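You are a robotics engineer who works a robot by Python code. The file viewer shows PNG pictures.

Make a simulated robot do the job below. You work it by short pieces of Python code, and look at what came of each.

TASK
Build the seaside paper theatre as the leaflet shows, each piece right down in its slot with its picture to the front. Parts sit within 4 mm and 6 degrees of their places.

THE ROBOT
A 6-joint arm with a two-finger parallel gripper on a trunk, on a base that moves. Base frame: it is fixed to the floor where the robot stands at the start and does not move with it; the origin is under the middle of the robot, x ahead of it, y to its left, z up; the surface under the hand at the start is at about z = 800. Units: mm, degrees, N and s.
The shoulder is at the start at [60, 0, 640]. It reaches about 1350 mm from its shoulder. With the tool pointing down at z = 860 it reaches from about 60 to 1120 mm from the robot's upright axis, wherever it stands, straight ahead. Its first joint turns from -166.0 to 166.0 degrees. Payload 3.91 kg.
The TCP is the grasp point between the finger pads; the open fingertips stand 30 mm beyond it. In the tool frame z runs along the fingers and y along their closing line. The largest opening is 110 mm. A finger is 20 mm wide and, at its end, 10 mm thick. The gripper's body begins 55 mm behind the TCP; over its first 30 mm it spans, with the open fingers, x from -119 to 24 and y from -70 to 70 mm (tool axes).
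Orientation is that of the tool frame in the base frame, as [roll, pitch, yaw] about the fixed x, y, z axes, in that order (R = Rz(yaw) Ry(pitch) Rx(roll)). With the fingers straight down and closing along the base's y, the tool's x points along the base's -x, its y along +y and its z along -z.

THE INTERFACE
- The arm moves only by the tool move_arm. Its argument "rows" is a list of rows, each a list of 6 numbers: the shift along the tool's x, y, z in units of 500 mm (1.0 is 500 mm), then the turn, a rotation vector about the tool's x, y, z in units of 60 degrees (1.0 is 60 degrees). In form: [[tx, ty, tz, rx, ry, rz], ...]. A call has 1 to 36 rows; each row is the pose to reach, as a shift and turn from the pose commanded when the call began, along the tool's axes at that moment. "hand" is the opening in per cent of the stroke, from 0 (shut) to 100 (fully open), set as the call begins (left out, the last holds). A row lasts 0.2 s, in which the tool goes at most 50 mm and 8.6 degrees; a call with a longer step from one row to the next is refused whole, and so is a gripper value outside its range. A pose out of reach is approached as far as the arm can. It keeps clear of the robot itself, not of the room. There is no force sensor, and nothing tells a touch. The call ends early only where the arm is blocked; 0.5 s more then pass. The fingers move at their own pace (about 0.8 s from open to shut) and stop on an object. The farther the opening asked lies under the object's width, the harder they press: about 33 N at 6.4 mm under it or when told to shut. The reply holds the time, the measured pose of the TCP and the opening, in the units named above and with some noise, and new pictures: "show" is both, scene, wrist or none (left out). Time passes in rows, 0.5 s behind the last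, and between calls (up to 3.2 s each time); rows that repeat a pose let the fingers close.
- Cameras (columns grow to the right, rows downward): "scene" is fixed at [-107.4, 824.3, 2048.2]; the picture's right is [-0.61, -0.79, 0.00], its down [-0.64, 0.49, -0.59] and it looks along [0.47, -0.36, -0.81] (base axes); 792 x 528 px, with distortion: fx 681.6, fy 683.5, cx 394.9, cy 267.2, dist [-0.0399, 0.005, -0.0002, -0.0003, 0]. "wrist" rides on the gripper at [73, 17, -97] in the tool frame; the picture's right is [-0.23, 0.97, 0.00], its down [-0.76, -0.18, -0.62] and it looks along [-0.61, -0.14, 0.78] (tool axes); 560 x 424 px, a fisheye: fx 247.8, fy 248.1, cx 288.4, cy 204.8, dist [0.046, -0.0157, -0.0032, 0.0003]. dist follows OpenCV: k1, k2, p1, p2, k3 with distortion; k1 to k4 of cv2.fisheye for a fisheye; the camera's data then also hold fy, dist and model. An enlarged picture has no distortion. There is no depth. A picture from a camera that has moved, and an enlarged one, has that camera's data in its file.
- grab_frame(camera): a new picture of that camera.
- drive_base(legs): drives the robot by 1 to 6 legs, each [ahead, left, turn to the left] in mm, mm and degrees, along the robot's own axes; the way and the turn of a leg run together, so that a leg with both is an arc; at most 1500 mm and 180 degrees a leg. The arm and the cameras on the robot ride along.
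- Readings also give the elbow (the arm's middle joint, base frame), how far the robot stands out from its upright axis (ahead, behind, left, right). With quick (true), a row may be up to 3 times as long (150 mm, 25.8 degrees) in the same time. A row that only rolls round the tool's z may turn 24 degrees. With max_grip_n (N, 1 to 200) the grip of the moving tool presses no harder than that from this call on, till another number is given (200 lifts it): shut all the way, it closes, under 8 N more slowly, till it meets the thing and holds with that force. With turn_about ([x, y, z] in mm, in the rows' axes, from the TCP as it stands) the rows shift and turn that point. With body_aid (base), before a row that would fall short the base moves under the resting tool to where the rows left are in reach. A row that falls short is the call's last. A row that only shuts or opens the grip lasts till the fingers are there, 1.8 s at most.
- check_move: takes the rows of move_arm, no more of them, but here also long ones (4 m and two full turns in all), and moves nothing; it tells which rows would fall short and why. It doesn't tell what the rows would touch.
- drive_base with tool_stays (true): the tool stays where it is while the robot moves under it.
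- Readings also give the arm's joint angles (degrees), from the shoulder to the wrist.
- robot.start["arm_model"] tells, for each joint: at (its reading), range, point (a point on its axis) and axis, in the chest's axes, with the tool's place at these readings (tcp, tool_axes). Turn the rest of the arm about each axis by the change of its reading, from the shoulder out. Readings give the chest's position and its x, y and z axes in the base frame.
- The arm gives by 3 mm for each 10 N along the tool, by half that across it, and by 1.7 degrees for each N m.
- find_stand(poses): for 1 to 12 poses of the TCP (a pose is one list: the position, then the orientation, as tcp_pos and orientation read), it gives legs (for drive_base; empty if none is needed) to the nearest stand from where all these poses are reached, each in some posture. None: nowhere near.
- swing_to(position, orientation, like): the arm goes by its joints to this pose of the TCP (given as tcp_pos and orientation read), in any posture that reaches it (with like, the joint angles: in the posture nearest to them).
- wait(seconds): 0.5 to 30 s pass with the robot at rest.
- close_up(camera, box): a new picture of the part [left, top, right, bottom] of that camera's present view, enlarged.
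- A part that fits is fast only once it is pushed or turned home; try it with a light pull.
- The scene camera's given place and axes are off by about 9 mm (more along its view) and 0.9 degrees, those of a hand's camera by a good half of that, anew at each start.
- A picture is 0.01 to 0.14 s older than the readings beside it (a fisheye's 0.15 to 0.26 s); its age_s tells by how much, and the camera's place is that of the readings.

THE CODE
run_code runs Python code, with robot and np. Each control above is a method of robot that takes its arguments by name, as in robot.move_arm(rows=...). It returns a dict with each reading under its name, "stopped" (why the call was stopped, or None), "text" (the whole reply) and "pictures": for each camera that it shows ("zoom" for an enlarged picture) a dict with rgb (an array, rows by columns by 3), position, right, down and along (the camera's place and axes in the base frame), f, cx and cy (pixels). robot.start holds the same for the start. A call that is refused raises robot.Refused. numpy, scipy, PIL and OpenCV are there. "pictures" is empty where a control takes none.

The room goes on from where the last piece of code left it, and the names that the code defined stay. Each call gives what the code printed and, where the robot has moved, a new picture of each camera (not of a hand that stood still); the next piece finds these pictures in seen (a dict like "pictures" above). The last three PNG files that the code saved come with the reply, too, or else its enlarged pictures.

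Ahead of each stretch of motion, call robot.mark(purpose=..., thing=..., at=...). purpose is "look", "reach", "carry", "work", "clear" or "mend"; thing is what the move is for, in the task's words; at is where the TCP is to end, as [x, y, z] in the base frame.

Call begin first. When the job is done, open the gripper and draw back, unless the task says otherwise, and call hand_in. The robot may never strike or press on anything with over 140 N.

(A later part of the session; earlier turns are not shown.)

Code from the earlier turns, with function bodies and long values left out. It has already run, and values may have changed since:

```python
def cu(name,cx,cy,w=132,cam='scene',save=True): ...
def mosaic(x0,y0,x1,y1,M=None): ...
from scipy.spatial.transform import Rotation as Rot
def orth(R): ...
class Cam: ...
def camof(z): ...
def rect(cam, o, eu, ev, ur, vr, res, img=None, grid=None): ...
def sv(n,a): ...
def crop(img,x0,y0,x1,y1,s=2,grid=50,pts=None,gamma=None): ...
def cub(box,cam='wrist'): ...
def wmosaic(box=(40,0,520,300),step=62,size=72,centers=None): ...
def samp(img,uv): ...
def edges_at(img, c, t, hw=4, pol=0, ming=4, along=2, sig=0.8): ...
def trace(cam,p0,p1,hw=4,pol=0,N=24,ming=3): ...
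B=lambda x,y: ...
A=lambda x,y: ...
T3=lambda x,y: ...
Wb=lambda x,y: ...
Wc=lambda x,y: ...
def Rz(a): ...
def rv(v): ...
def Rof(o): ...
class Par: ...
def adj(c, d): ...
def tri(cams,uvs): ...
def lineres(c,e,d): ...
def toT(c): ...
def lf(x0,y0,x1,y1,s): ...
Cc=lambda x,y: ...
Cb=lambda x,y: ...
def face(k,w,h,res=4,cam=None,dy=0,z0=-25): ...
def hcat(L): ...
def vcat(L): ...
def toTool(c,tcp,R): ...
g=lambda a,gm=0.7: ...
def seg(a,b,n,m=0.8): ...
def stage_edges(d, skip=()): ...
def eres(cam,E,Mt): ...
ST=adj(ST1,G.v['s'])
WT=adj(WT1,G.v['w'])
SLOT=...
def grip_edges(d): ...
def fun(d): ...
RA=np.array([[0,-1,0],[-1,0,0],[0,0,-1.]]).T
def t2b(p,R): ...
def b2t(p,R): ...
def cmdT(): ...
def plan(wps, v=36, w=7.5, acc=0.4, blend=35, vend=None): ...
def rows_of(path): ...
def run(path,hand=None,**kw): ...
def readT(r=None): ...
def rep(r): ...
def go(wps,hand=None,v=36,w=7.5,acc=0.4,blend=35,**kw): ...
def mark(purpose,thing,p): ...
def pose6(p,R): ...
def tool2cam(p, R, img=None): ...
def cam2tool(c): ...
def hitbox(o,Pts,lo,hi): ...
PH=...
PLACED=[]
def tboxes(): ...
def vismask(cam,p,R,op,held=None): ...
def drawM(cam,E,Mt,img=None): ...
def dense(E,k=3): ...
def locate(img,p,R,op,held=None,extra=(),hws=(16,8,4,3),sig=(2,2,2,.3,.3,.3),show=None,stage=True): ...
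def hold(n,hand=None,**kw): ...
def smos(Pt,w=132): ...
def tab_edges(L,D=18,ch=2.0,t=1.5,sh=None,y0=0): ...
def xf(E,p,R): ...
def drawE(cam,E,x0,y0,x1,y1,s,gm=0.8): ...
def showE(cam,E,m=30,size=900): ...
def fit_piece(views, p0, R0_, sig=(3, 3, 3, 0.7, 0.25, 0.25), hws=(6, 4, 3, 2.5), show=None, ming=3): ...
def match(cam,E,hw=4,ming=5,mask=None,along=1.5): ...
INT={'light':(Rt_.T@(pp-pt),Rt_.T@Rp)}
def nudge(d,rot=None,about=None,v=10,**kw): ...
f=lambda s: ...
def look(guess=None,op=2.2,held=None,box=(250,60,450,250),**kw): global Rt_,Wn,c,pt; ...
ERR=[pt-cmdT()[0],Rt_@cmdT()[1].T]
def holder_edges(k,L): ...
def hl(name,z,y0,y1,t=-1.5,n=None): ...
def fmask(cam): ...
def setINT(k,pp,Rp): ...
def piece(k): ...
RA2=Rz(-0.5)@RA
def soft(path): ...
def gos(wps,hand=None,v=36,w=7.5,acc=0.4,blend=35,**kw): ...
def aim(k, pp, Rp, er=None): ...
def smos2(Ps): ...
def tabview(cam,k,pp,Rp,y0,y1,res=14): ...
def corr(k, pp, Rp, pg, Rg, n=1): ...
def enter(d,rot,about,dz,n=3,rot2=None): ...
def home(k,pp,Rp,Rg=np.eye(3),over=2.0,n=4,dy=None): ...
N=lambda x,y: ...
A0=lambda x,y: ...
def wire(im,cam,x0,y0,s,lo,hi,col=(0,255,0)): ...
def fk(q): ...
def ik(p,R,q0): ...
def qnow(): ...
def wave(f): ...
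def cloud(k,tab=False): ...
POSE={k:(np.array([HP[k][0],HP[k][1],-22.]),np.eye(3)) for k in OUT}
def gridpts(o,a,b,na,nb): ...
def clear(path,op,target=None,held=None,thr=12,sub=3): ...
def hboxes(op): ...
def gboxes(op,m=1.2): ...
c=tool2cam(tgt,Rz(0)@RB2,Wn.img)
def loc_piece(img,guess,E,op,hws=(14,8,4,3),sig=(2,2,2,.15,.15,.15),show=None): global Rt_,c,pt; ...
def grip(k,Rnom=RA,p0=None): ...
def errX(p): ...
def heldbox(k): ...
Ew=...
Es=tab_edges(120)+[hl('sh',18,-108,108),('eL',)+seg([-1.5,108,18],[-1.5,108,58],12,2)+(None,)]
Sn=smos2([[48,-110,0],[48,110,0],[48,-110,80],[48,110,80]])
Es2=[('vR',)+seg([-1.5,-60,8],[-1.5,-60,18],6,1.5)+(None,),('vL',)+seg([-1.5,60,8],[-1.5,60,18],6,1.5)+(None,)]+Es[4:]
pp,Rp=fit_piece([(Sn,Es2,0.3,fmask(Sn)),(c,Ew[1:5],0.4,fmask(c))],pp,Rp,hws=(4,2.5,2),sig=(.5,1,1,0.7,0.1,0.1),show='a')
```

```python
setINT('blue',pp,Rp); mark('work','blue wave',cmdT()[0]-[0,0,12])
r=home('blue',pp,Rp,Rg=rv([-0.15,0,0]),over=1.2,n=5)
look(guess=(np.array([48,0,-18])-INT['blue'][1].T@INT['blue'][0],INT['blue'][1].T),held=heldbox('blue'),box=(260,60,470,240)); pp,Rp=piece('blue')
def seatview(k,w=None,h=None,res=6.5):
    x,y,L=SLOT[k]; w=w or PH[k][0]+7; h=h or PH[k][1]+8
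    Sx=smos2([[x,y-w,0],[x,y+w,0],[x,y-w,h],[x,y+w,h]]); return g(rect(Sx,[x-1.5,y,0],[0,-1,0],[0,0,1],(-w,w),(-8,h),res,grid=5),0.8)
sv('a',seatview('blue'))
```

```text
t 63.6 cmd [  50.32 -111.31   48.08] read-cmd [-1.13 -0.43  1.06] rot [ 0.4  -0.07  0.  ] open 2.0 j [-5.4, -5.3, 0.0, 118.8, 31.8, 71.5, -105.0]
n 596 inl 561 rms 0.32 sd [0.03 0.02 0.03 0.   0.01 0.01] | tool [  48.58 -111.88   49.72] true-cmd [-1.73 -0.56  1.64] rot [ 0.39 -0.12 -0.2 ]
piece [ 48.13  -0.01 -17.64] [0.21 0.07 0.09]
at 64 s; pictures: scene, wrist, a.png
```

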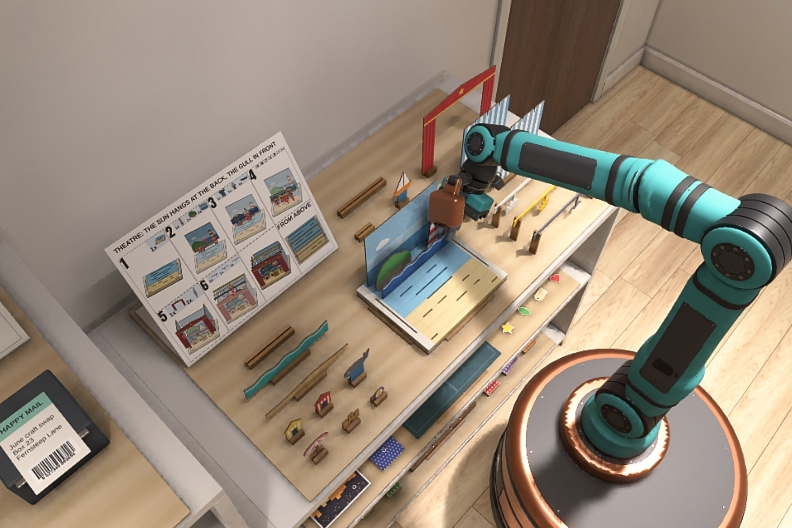

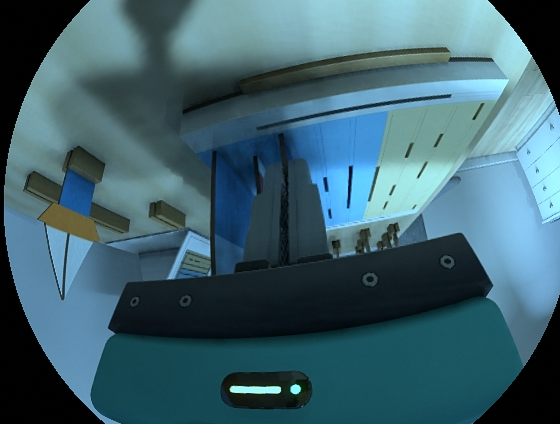

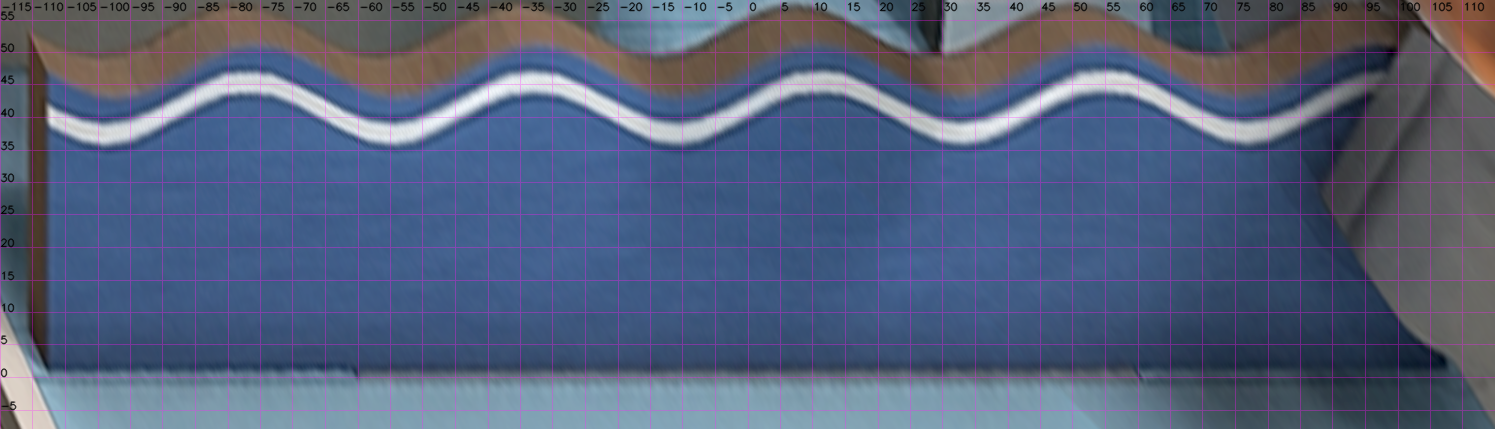

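```python
def placed(k):
    PLACED.append(k); POSE[k]=(np.array([SLOT[k][0],SLOT[k][1],-18.]),np.eye(3))
POSE['blue']=(np.array([48,0,-18.]),np.eye(3))
p,R=cmdT(); tgt=np.array([210.2,-125.5,88.]); tc=tgt-errX(tgt)
path=soft(plan([(p-55*R[:,2],R,25,20),([70,-160,175],Rz(-0.5)@rv([20,0,0])@RA,36,40),([tc[0],tc[1]-3,170],RA2,36,35),(tc,RA2,18)]))
clear(path,12,target='boat',thr=20)
```

```text
rows 17 clear {('rail', 'back'): (9.8, 0), ('copper', 'back'): (18.8, 2), ('copper', 'light'): (7.2, 0), ('small', 'light'): (16.2, 0), ('tip-1', 'light'): (4.2, 0), ('fin-1', 'light'): (11.4, 0), ('tip1', 'blue'): (4.0, 0), ('fin1', 'blue'): (5.4, 0), ('tip-1', 'blue'): (4.8, 0), ('fin-1', 'blue'): (6.1, 0), ('cam', 'cloud'): (18.5, 0), ('tip1', 'stage'): (19.7, 0), ('tip-1', 'stage'): (19.6, 0), ('cam', 'arch'): (15.4, 16)} | j range [ -14.   -6.   90.   -0.   72. -105.] [ -3.   9. 118.  31.  83. -85.]
at 64 s; pictures: none, as the robot has not moved
```

```python
print('boat tip front',tri([ST,WT],[Cc(979,692),Wb(1015,1413)]))
mark('clear','blue wave',p-55*R[:,2])
r=hold(1,11); placed('blue')
mark('reach','boat',tc)
r=run(path)
Wn=wmosaic((240,50,380,220))
c=tool2cam(tgt,RA2,Wn.img)
Eb=[('vR',)+seg([-1.5,-15,19],[-1.5,-15,44],8,1.5)+(None,),hl('hull',48,-20,20),hl('deck',65,-20,10),('hend',)+seg([-1.5,-29,65],[1.5,-29,65],4,.5)+(None,),('hb',)+seg([-8.7,-16,0],[-2,-16,0],5,1.2)+(None,),('hb',)+seg([8.7,-16,0],[2,-16,0],5,1.2)+(None,)]
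sv('a',showE(c,xf(Eb,*POSE['boat'])+holder_edges('boat',32),m=100,size=1000))
sv('b',vcat([seatview('blue'),seatview('back',h=180,res=4)]))
```

```text
boat tip front [ 208.06 -126.93   91.54]
t 64.4 cmd [  50.32 -111.31   48.08] read-cmd [ 0.22 -0.24  0.56] rot [-0.1   0.11 -0.  ] open 12.1 j [-5.7, -5.2, 0.0, 118.7, 31.3, 71.4, -104.6]
t 68.0 cmd [ 211.95 -126.86   87.3 ] read-cmd [-0.33 -0.62 -0.87] rot [ 0.    0.2  -0.08] open 12.1 j [-13.7, 8.3, 0.0, 96.4, 0.1, 75.2, -84.7]
at 68 s; pictures: scene, wrist, a.png, b.png
```

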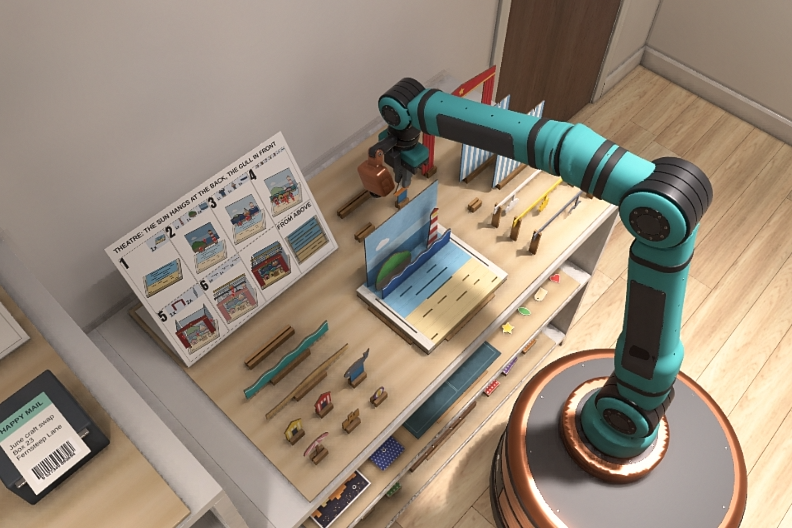

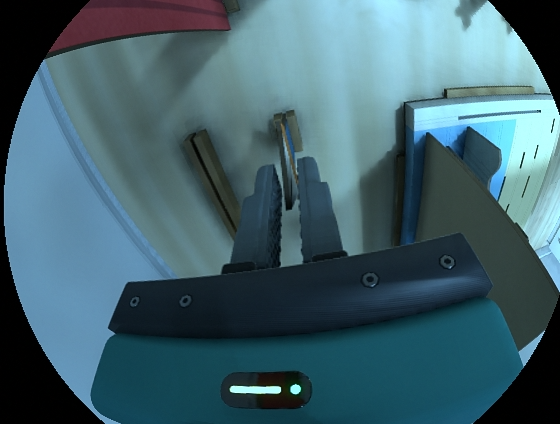

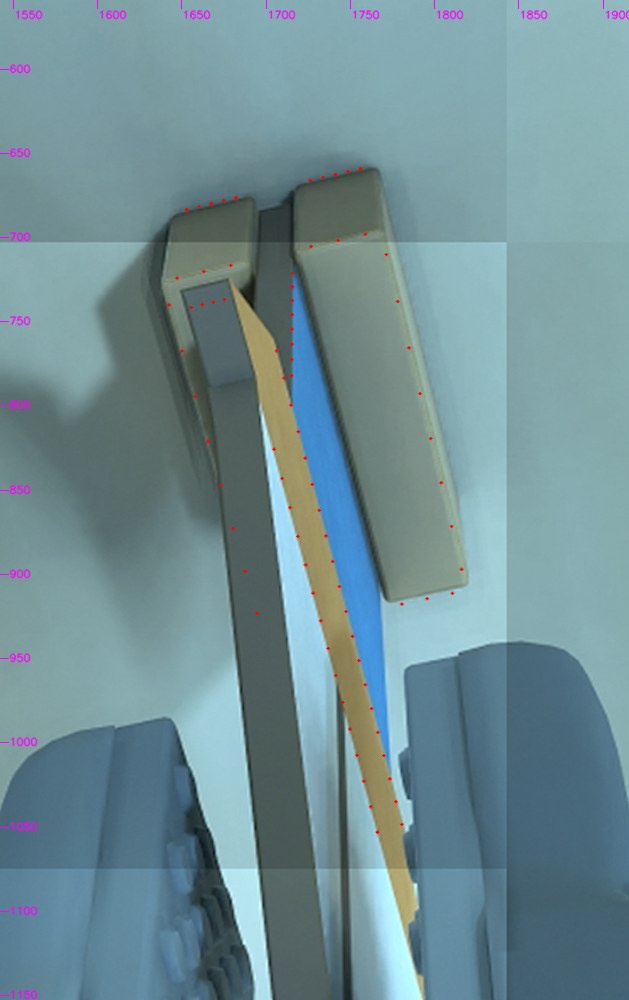

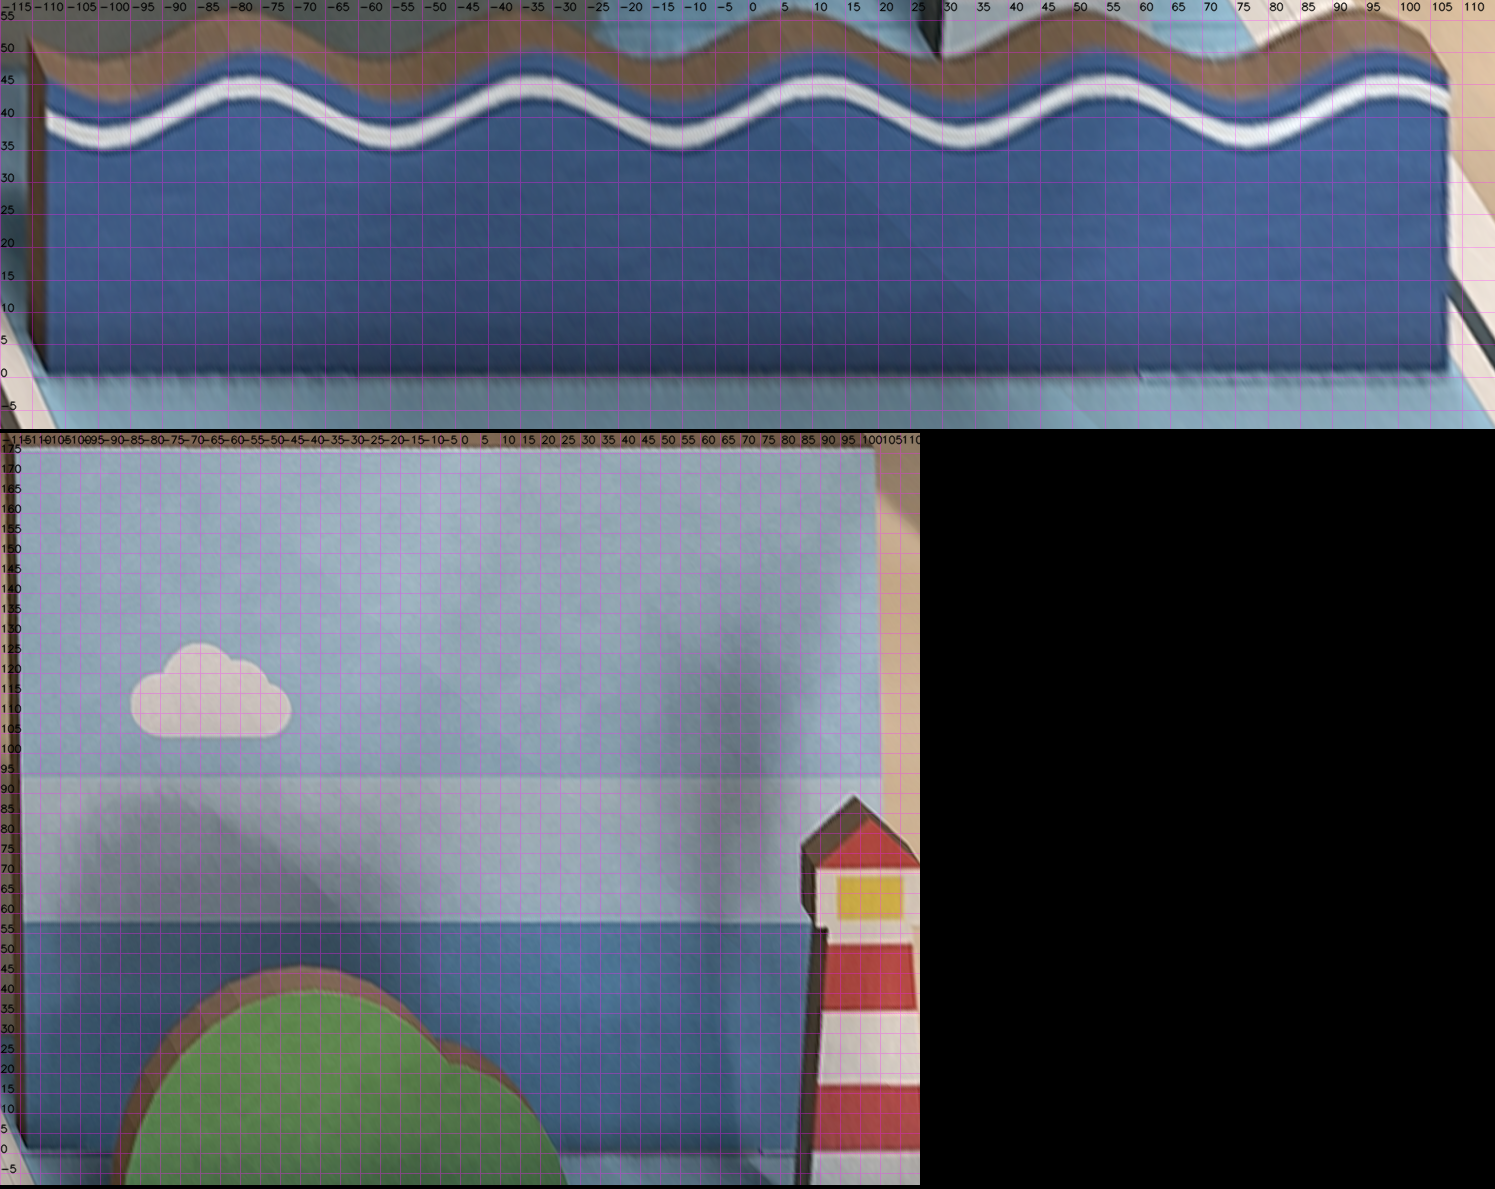

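```python
pt,Rt_=tgt.copy(),RA2.copy()
grip('boat',p0=[210,-125.4,-22])
def carry(k,via,h=4.0,tilt=0,dx=0,lift=24,app=(0,0),check=True,thr=15):
    x,y,L=SLOT[k]; p,R=cmdT(); tc,Rc=aim(k,[x+dx,y,h],rv([tilt,0,0]))
    wps=[(p+[0,0,lift],R,14,5)]+[(np.array([tc[i] if v[i] is None else v[i] for i in range(3)],float),R if j==0 else Rc,36,v[3] if len(v)>3 else 30) for j,v in enumerate(via)]+[(tc+[0,0,16],Rc,24,7),(tc,Rc,10)]
    path=soft(plan(wps)); print(tc)
    if check: clear(path,2.2,held=k,thr=thr)
    return path,tc,Rc
path,tc,Rc=carry('boat',[(212,-150,150),(120,-175,160),(10,-160,160),(20,None,170)])
```

```text
t 68.6 cmd [ 211.95 -126.86   87.3 ] read-cmd [-0.03  0.65 -0.67] rot [-0.3  -0.1  -0.08] open 2.0 j [-13.8, 8.3, 0.0, 96.4, -0.3, 75.0, -84.5]
in tool [ -0.1   0.2 110. ]
[ 28.44 -24.73 113.3 ]
rows 19 clear {('rail', 'back'): (9.8, 17)} | j range [-27. -11.  92.  -0.  75. -89.] [-10.   9. 111.   0.  82. -72.]
at 69 s; pictures: scene, wrist
```

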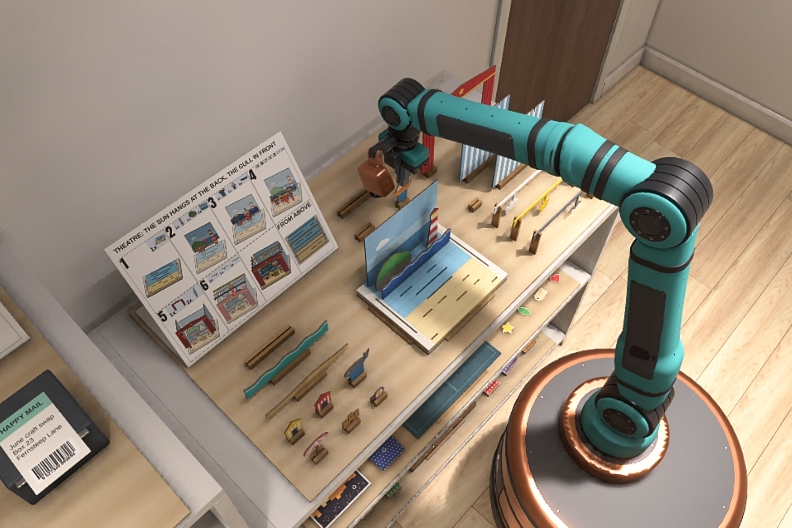

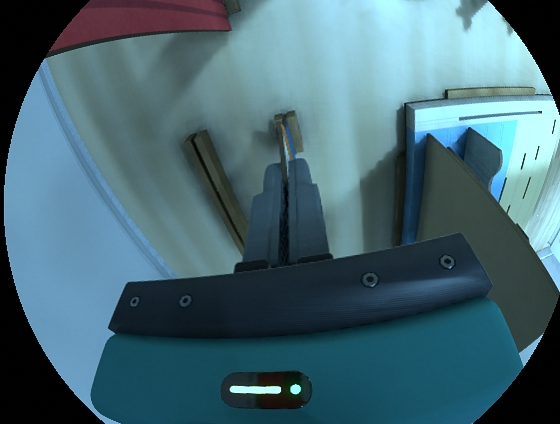

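```python
NAME={'boat':'boat','whale':'whale','green':'green wave','sand':'sand strip','red':'red beach hut','yellow':'yellow beach hut','parasol':'parasol','castle':'sandcastle','ball':'beach ball'}
def hover(k,path,tc,Rc,box=(240,45,470,230)):
    global Sn
    mark('carry',NAME[k],tc-[0,0,22]); r=run(path)
    look(guess=(tc+errX(tc),rv([-0.1,-0.12,-0.1])@Rc),held=heldbox(k),box=box)
    return piece(k)
def snap(k):
    x,y,L=SLOT[k]; w=PH[k][0]; return smos2([[x,y-w,0],[x,y+w,0],[x,y-w,80],[x,y+w,80]])
pp,Rp=hover('boat',path,tc,Rc); Sn=snap('boat')
Es=tab_edges(30,D=44)+[hl('sh',18,-15,15)]
Ew=[hl('bot',0,-13,13),hl('sh',18,-13,13),('vR',)+seg([-1.5,-15,2],[-1.5,-15,40],12,1.5)+(None,),('vRb',)+seg([1.5,-15,2],[1.5,-15,25],8,1.5)+(None,)]
sv('a',hcat([showE(Sn,xf(Es,pp,Rp),size=900),showE(c,xf(Ew,pp,Rp),size=1000)]))
```

```text
t 72.6 cmd [ 28.44 -24.73 113.3 ] read-cmd [ 0.18  1.37 -0.07] rot [-0.2   0.08 -0.03] open 2.0 j [-26.9, -7.2, 0.0, 110.7, -0.1, 76.6, -71.6]
n 366 inl 358 rms 0.23 sd [0.06 0.06 0.04 0.01 0.01 0.01] | tool [ 26.86 -23.5  114.53] true-cmd [-1.58  1.23  1.23] rot [-0.21 -0.03 -0.18]
piece [ 26.29 -23.6    4.54] [-0.11  0.09 -0.08]
at 73 s; pictures: scene, wrist, a.png
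```

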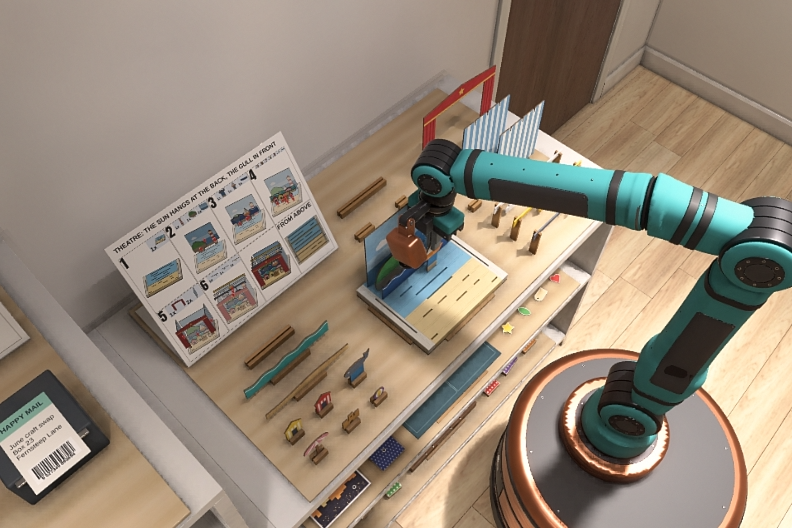

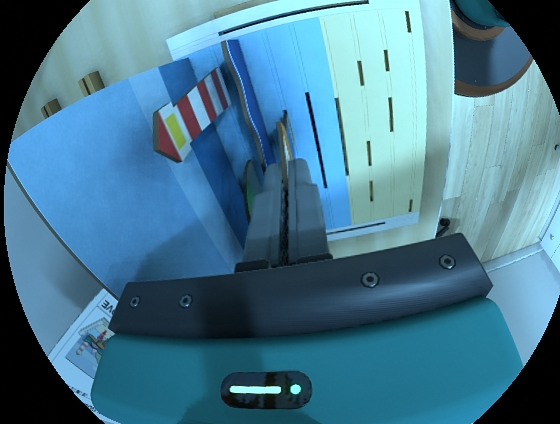

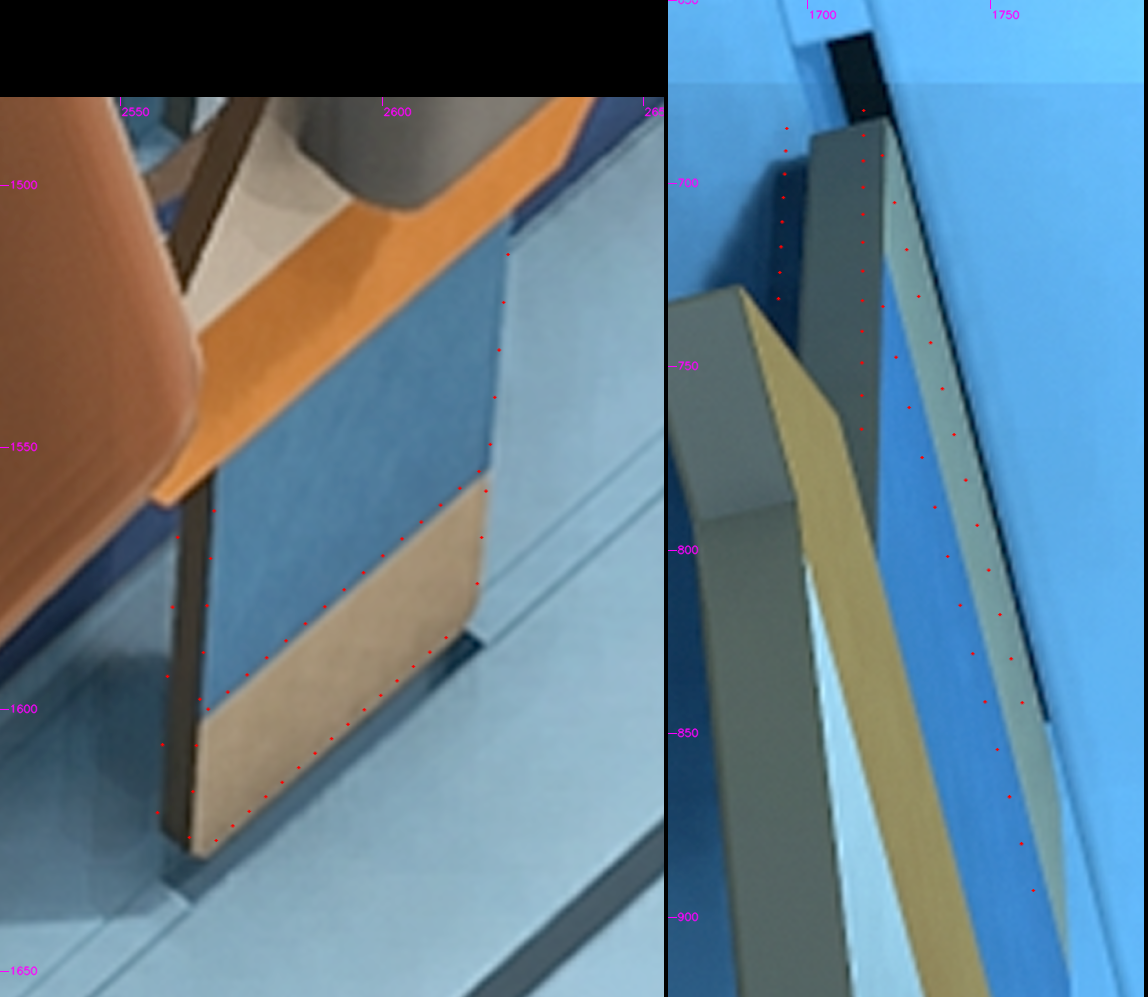

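```python
def score(views,p,R):
    s=0
    for cam,E,sg,mk in views:
        for k,q,t,o in xf(E,p,R):
            if mk is not None: m=mk(q); q=q[m]; t=t[m]
            if len(q)==0: continue
            u=cam.proj(q); tt=cam.proj(q+0.2*t)-u; tt/=np.linalg.norm(tt,axis=1,keepdims=True); n=np.stack([-tt[:,1],tt[:,0]],-1)
            v=samp(cam.img,np.stack([u+n*1.0,u-n*1.0])); s+=np.sqrt(np.linalg.norm(v[0]-v[1],axis=-1)).mean()
    return s
def coarse(views,p,R,rx=1.2,ry=1.5,rz=1.5):
    best=np.zeros(3)
    # wrist view fixes x, scene view then y and z
    w=[v for v in views if v[0].model=='fisheye']
    xs=np.arange(-rx,rx+.01,0.1); best[0]=xs[np.argmax([score(w,p+[x,0,0],R) for x in xs])]
    cand=[(score(views,p+[best[0],y,z],R),y,z) for y in np.arange(-ry,ry+.01,0.3) for z in np.arange(-rz,rz+.01,0.5)]
    best[1:]=max(cand)[1:]; print('coarse',best); return p+best
vw=[(Sn,Es,0.3,fmask(Sn)),(c,Ew,0.4,fmask(c))]
pp,Rp=fit_piece(vw,coarse(vw,pp,Rp),Rp,hws=(3,2.5,2),sig=(3,3,3,0.7,0.5,0.5),show='a')
print('in tool',Rt_.T@(pp-pt),Rot.from_matrix(Rp@(Rt_@RA.T).T).as_rotvec(degrees=True))
```

```text
coarse [-0.6  0.6  1. ]
   bot:15 -0.19/0.10 vR:7 0.01/0.10 vL:7 0.06/0.09 vLb:4 0.12/0.10 sh:15 0.10/0.06
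   bot:12 -0.01/0.62 sh:13 0.18/0.12 vR:11 -0.25/0.12 vRb:8 0.16/0.27
piece [ 25.67 -22.68   5.41] rot [ 0.15  0.46 -0.03] sd [0.02 0.07 0.06 0.16 0.05 0.06]
in tool [ -1.01   0.84 109.13] [0.26 0.27 0.5 ]
at 73 s; pictures: a.png
```

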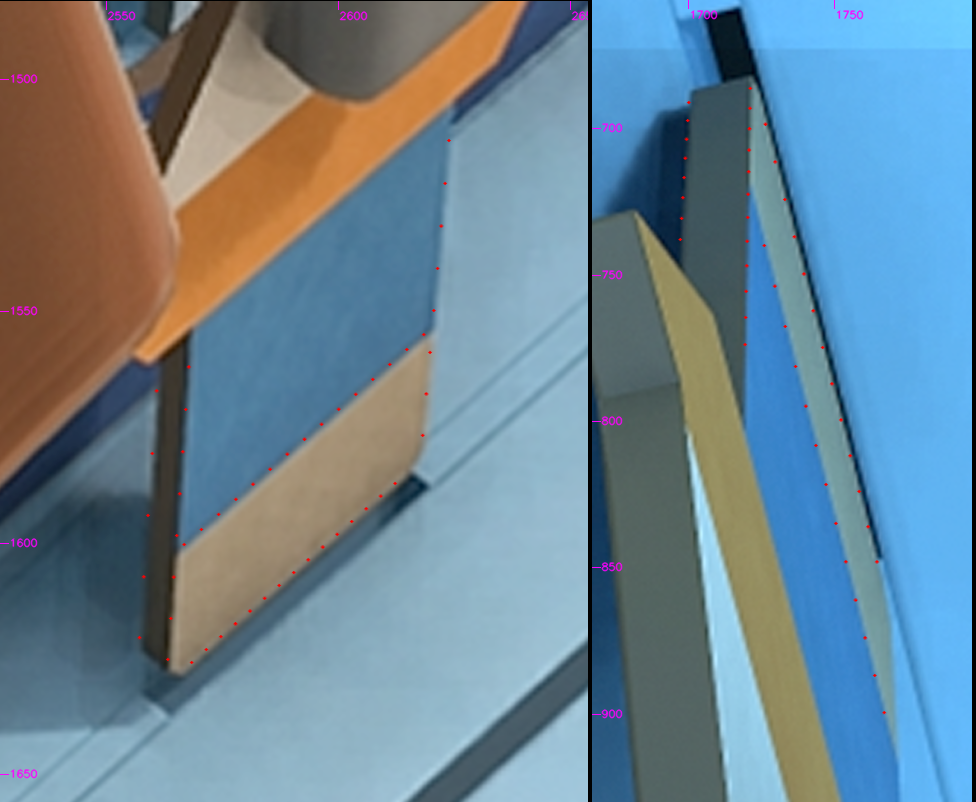

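```python
def insert(k,pp,Rp,tilt=0,box=(300,20,470,200),over=1.8,skip_corr=False):
    x,y,L=SLOT[k]; h=L/2-2; setINT(k,pp,Rp); drop=h*np.radians(abs(tilt))
    if not skip_corr:
        lean=Rot.from_matrix(Rp).as_rotvec(degrees=True)
        corr(k,pp,Rp,[x,y,1.0+drop],rv([tilt if L>60 else (lean[0] if abs(lean[0])<0.5 else 0),lean[1] if abs(lean[1])<0.5 else 0,0]),n=2)
        look(held=heldbox(k),box=box); pp,Rp=piece(k)
    lead=pp+Rp@[0,-h,0] if tilt else pp; yaw=Rot.from_matrix(Rp).as_rotvec(degrees=True)[2]; print('lead',lead,'yaw',round(yaw,2))
    if abs(lead[0]-x)>0.45: print('NEEDS LOOK'); return False,pp,Rp
    e0=ERR[0][2]; top=max((pp+Rp@[0,s*h,0])[2] for s in(1,-1)); dz=top+3.0
    enter([x-lead[0],y-pp[1]],[0,0,-yaw if abs(yaw)*h>3 else 0],lead,dz,3 if dz<6.5 else 4)
    look(held=heldbox(k),box=box); pp,Rp=piece(k)
    top=max((pp+Rp@[0,s*h,0])[2] for s in(1,-1))
    if top>-1.6: print('NOT IN',top); return False,pp,Rp
    mark('work',NAME[k],cmdT()[0]-[0,0,14]); home(k,pp,Rp,Rg=np.eye(3) if tilt else Rp,over=over,n=4)
    look(guess=(np.array([x,y,-18])-INT[k][1].T@INT[k][0],INT[k][1].T),held=heldbox(k),box=box); pp,Rp=piece(k)
    return True,pp,Rp
ok,pp,Rp=insert('boat',pp,Rp); sv('a',seatview('boat',res=8))
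```

```text
t 73.4 cmd [ 28.77 -26.05 108.89] read-cmd [1.46 0.71 0.04] rot [-0.2   0.08 -0.06] open 2.0 j [-26.9, -7.1, 0.0, 111.1, -0.1, 76.2, -71.7]
n 331 inl 325 rms 0.23 sd [0.09 0.07 0.06 0.02 0.02 0.02] | tool [ 27.1  -24.06 110.42] true-cmd [-1.67  1.98  1.53] rot [-0.24 -0.14 -0.21]
piece [ 26.12 -23.31   1.3 ] [ 0.12  0.36 -0.03]
lead [ 26.12 -23.31   1.3 ] yaw -0.03
t 74.7 cmd [ 28.65 -26.74 104.57] read-cmd [ 0.14  1.23 -0.73] rot [ 0.1   0.18 -0.06] open 2.0 j [-26.6, -7.1, 0.0, 111.6, 0.2, 75.6, -72.0]
n 334 inl 324 rms 0.22 sd [0.08 0.07 0.05 0.02 0.02 0.02] | tool [ 27.19 -25.27 106.24] true-cmd [-1.47  1.47  1.67] rot [-0.11 -0.11 -0.19]
piece [ 26.15 -24.26  -2.89] [ 0.26  0.38 -0.01]
t 76.0 cmd [ 28.65 -26.48  87.65] read-cmd [0.24 0.95 2.78] rot [ 0.    0.18 -0.06] open 2.0 j [-26.7, -6.8, 0.0, 112.8, 0.1, 74.1, -71.9]
n 313 inl 308 rms 0.2 sd [0.07 0.07 0.05 0.02 0.02 0.02] | tool [ 26.81 -25.21  91.56] true-cmd [-1.84  1.27  3.9 ] rot [-0.12 -0.14 -0.2 ]
piece [ 25.83 -24.22 -17.57] [ 0.24  0.35 -0.02]
at 76 s; pictures: scene, wrist, a.png
```

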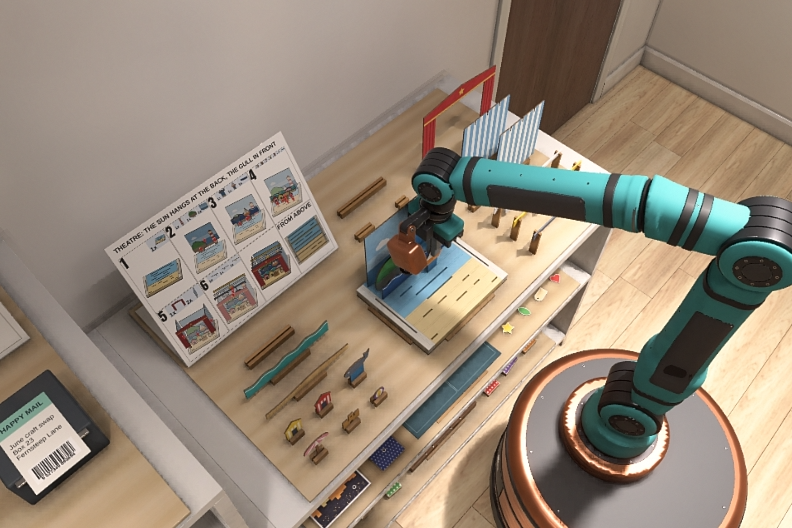

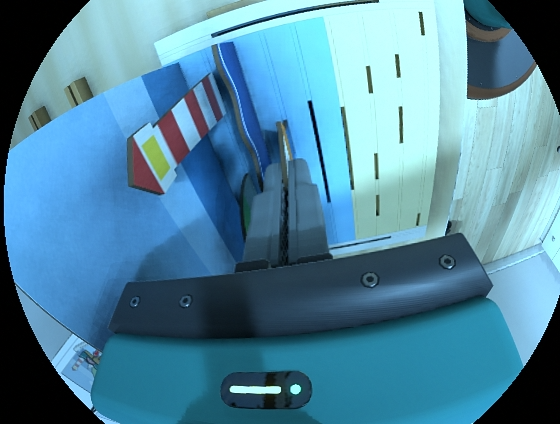

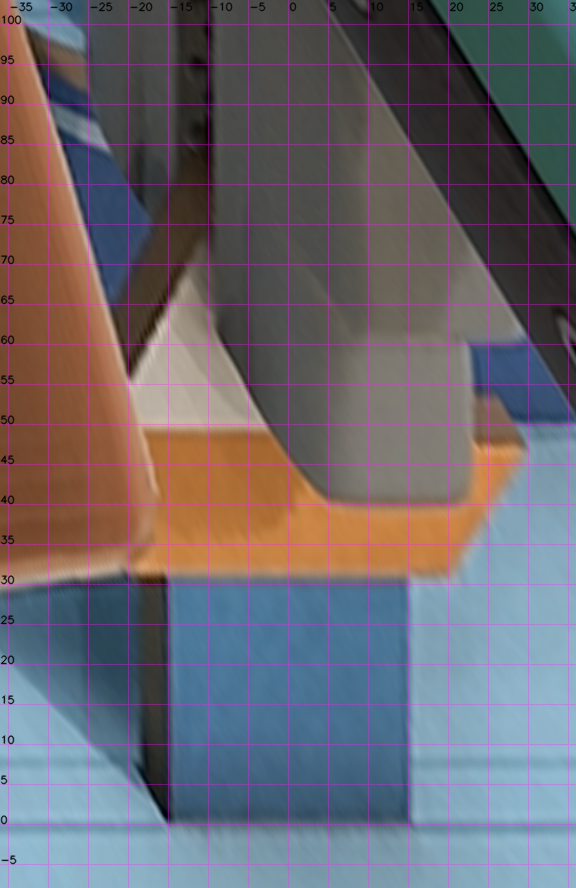

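```python
def errX(p): return np.array([-1.8-0.003*(p[1]+74),1.0+0.002*(p[0]-70),0.9])
def to_next(prev,k,tgt,via,rel=11,op=13,up=45,thr=12,go_=True,Rg=None):
    Rg=RA2 if Rg is None else Rg
    p,R=cmdT(); tgt=np.array(tgt,float); tc=tgt-errX(tgt)
    if prev not in PLACED and prev in SLOT: POSE[prev]=(np.array([SLOT[prev][0],SLOT[prev][1],-18.]),np.eye(3))
    wps=[(p+[0,0,up],R,22,12)]+[(np.array([tc[i] if v[i] is None else v[i] for i in range(3)],float),Rg,36,v[3] if len(v)>3 else 35) for v in via]+[(tc+[0,0,35],Rg,32,12),(tc,Rg,16)]
    path=soft(plan(wps)); clear(path,rel*1.1,target=k,thr=thr)
    if go_:
        mark('clear',NAME.get(prev,prev),p+[0,0,up]); hold(1,rel)
        if prev not in PLACED: PLACED.append(prev)
        mark('reach',NAME.get(k,k),tc); run(path)
    return tgt,path
def hold_edges(k,L):
    h=L/2; n=int(np.clip(L/3,6,20))
    return [('hb',)+seg([-8.7,-h,0],[-2,-h,0],5,1.2)+(None,),('hf',)+seg([-8.9,-h,0],[-8.9,min(h,-h+60),0],n,2)+(None,)]
tgt,path=to_next('boat','whale',[-40,272,63],[(10,60,150),(-35,240,130)],up=50)
Wn=wmosaic((240,60,380,220)); c=tool2cam(tgt,RA2,Wn.img)
sv('a',showE(c,xf(hold_edges('whale',36),*POSE['whale'])+holder_edges('whale',36),m=150,size=1000))
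```

```text
rows 18 clear {('rail', 'back'): (9.4, 0), ('tip1', 'boat'): (3.8, 0), ('fin1', 'boat'): (3.8, 0), ('tip-1', 'boat'): (5.0, 2), ('fin-1', 'boat'): (5.2, 0)} | j range [-56.  -7. 101.  -0.  72. -72.] [-27.   4. 113.   0.  80. -43.]
t 76.6 cmd [ 28.65 -26.48  87.65] read-cmd [ 1.43  0.16 -0.42] rot [ 0.    0.18 -0.16] open 12.1 j [-26.7, -6.7, 0.0, 113.1, 0.1, 73.8, -71.9]
t 80.3 cmd [-37.16 271.22  62.1 ] read-cmd [-0.23  0.84 -1.67] rot [-0.   -0.    0.02] open 12.1 j [-56.0, 3.9, 0.0, 104.6, -0.1, 71.3, -42.5]
at 80 s; pictures: scene, wrist, a.png
```

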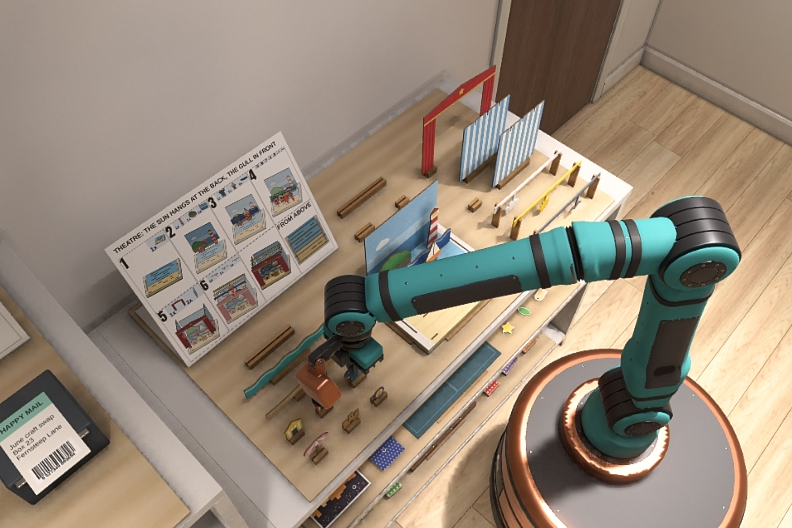

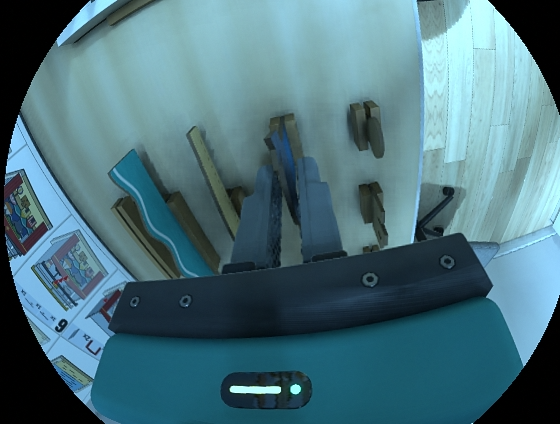

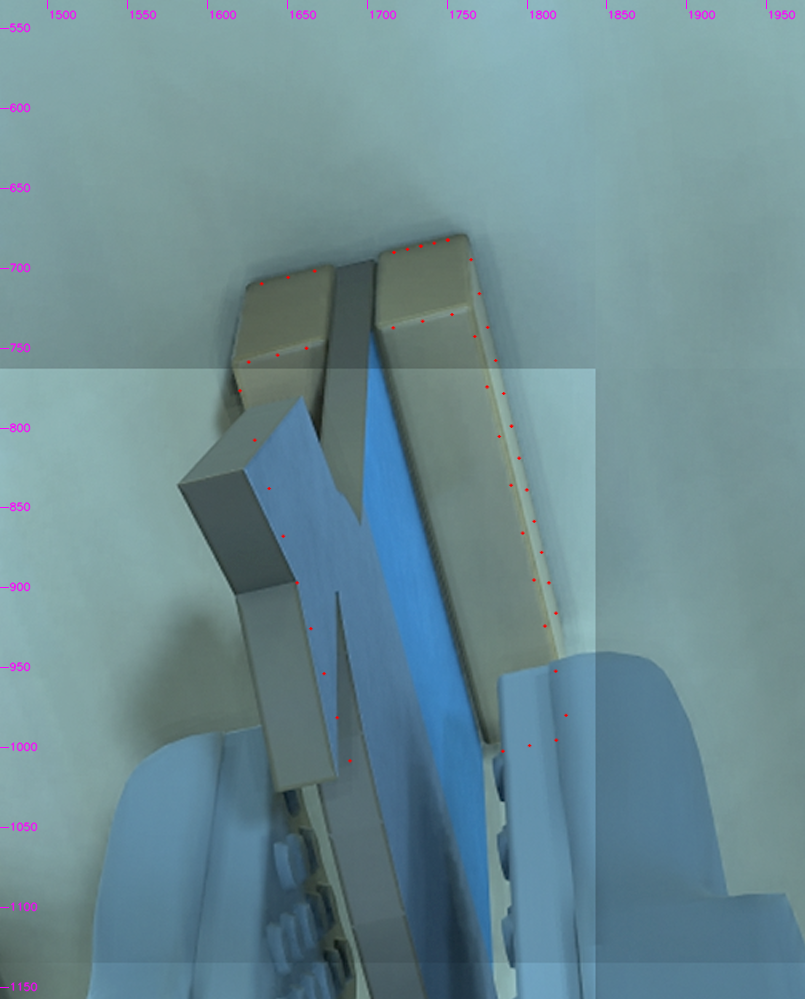

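```python
pt,Rt_=tgt+[0.2,0.2,-0.3],RA2.copy()
grip('whale',p0=[-40,269.8,-22])
path,tc,Rc=carry('whale',[(-38,268,118,20),(20,90,122,25)])
pp,Rp=hover('whale',path,tc,Rc,box=(240,20,480,200)); Sn=snap('whale')
Es=tab_edges(36,D=44)+[hl('sh',18,-18,18)]
Ew=[hl('bot',0,-16,10),hl('sh',18,-16,10),('vR',)+seg([-1.5,-18,2],[-1.5,-18,36],12,1.5)+(None,),('vRb',)+seg([1.5,-18,2],[1.5,-18,25],8,1.5)+(None,)]
def fitk(k,pp,Rp,sig=(3,3,3,0.7,0.5,0.5),**kw):
    vw=[(Sn,Es,0.3,fmask(Sn)),(c,Ew,0.4,fmask(c))]
    pp,Rp=fit_piece(vw,coarse(vw,pp,Rp,**kw),Rp,hws=(3,2.5,2),sig=sig,show='a')
    print('in tool',Rt_.T@(pp-pt),Rot.from_matrix(Rp@(Rt_@RA.T).T).as_rotvec(degrees=True)); return pp,Rp
pp,Rp=fitk('whale',pp,Rp)
```

```text
t 80.9 cmd [-37.16 271.22  62.1 ] read-cmd [ 0.1   0.99 -1.77] rot [0.   0.1  0.02] open 2.0 j [-56.0, 3.9, 0.0, 104.6, 0.0, 71.4, -42.5]
in tool [ 2.4   0.18 84.7 ]
[28.55 59.49 87.8 ]
rows 15 clear {('rail', 'back'): (9.8, 14), ('tip-1', 'blue'): (13.9, 14)} | j range [-56.  -4. 101.  -0.  72. -64.] [-35.   4. 110.   0.  77. -43.]
t 84.7 cmd [28.55 59.49 87.8 ] read-cmd [ 0.04  0.28 -0.87] rot [-0.1  -0.22 -0.13] open 2.0 j [-35.4, -3.8, 0.0, 110.1, -0.1, 73.6, -63.1]
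n 293 inl 291 rms 0.23 sd [0.05 0.06 0.05 0.01 0.01 0.01] | tool [26.52 60.72 88.59] true-cmd [-2.03  1.23  0.79] rot [-0.08 -0.41 -0.21]
piece [26.59 58.34  3.89] [ 0.02 -0.29 -0.11]
coarse [-0.1  0.   0.5]
   bot:18 -0.09/0.09 vR:5 0.03/0.17 vL:1 -0.05/0.00 sh:5 0.12/0.04
   bot:13 0.08/0.14 sh:13 0.07/0.12 vR:11 -0.19/0.16 vRb:8 0.27/0.51
piece [26.3  58.28  5.37] rot [ 0.55 -0.06 -0.11] sd [0.02 0.08 0.08 0.2  0.05 0.06]
in tool [ 2.46  0.46 83.22] [0.53 0.13 0.45]
at 85 s; pictures: scene, wrist, a.png
```

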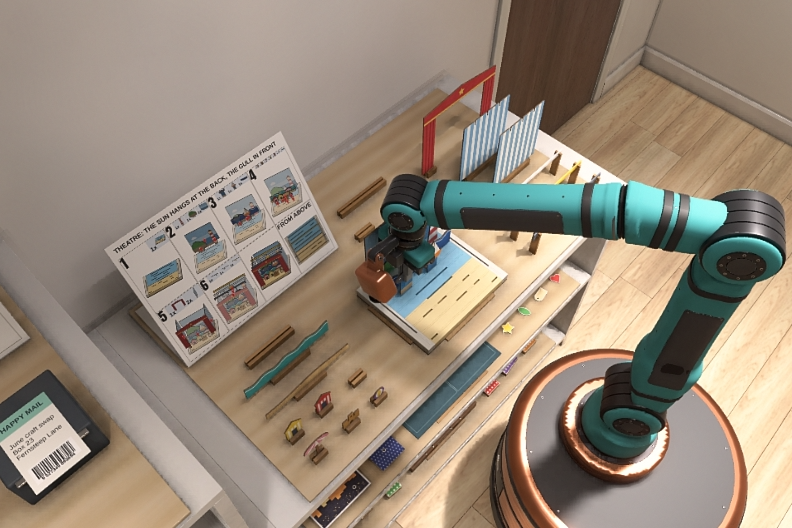

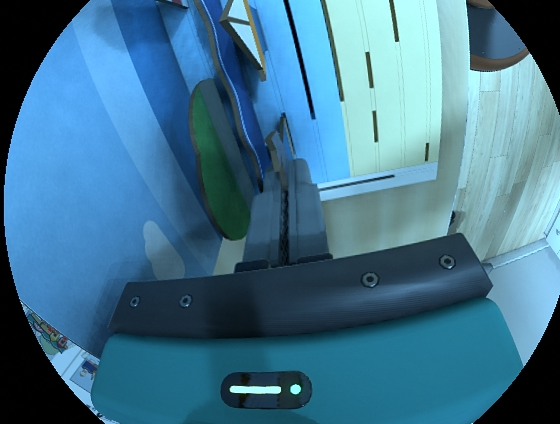

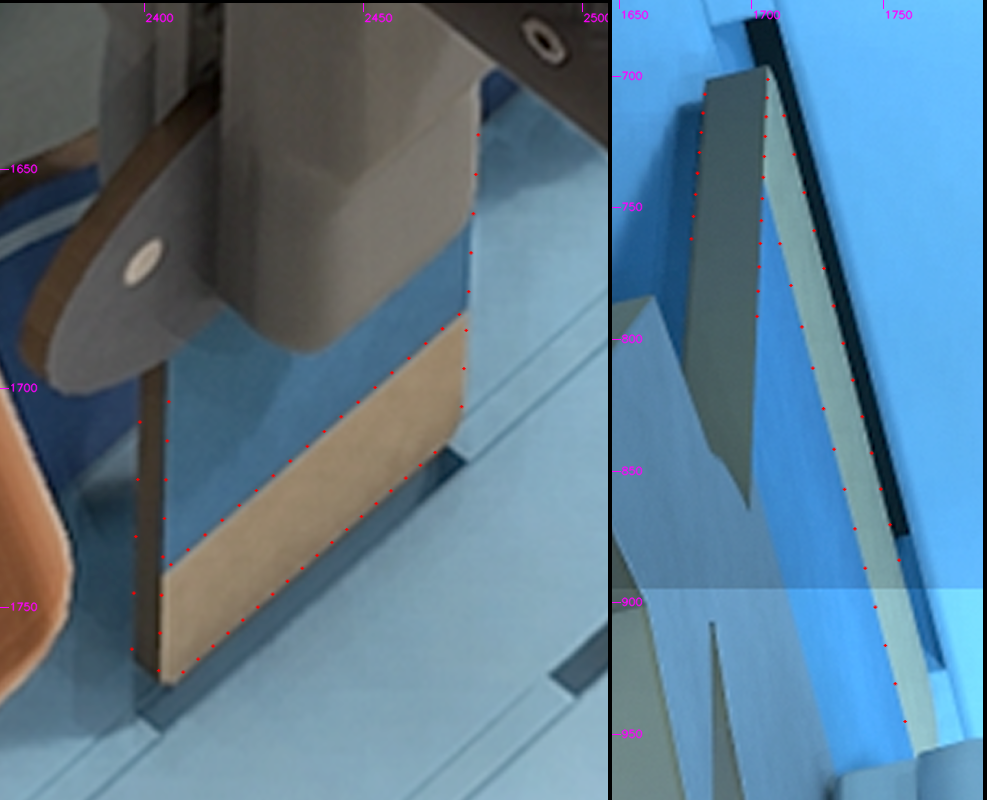

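```python
Rp=rv([0.2,-0.06,-0.11])
ok,pp,Rp=insert('whale',pp,Rp,box=(300,0,470,180)); sv('a',seatview('whale',res=8))
```

```text
t 85.7 cmd [28.25 59.2  83.43] read-cmd [ 0.52 -0.88  0.  ] rot [-0.1  -0.22 -0.24] open 2.0 j [-35.3, -3.8, 0.0, 110.6, -0.1, 73.1, -63.2]
n 298 inl 295 rms 0.22 sd [0.05 0.06 0.05 0.01 0.01 0.01] | tool [25.91 59.59 84.41] true-cmd [-2.34  0.39  0.98] rot [-0.18 -0.29 -0.3 ]
piece [25.52 57.02  1.19] [ 0.1   0.06 -0.08]
lead [25.52 57.02  1.19] yaw -0.08
NEEDS LOOK
at 86 s; pictures: scene, wrist, a.png
```

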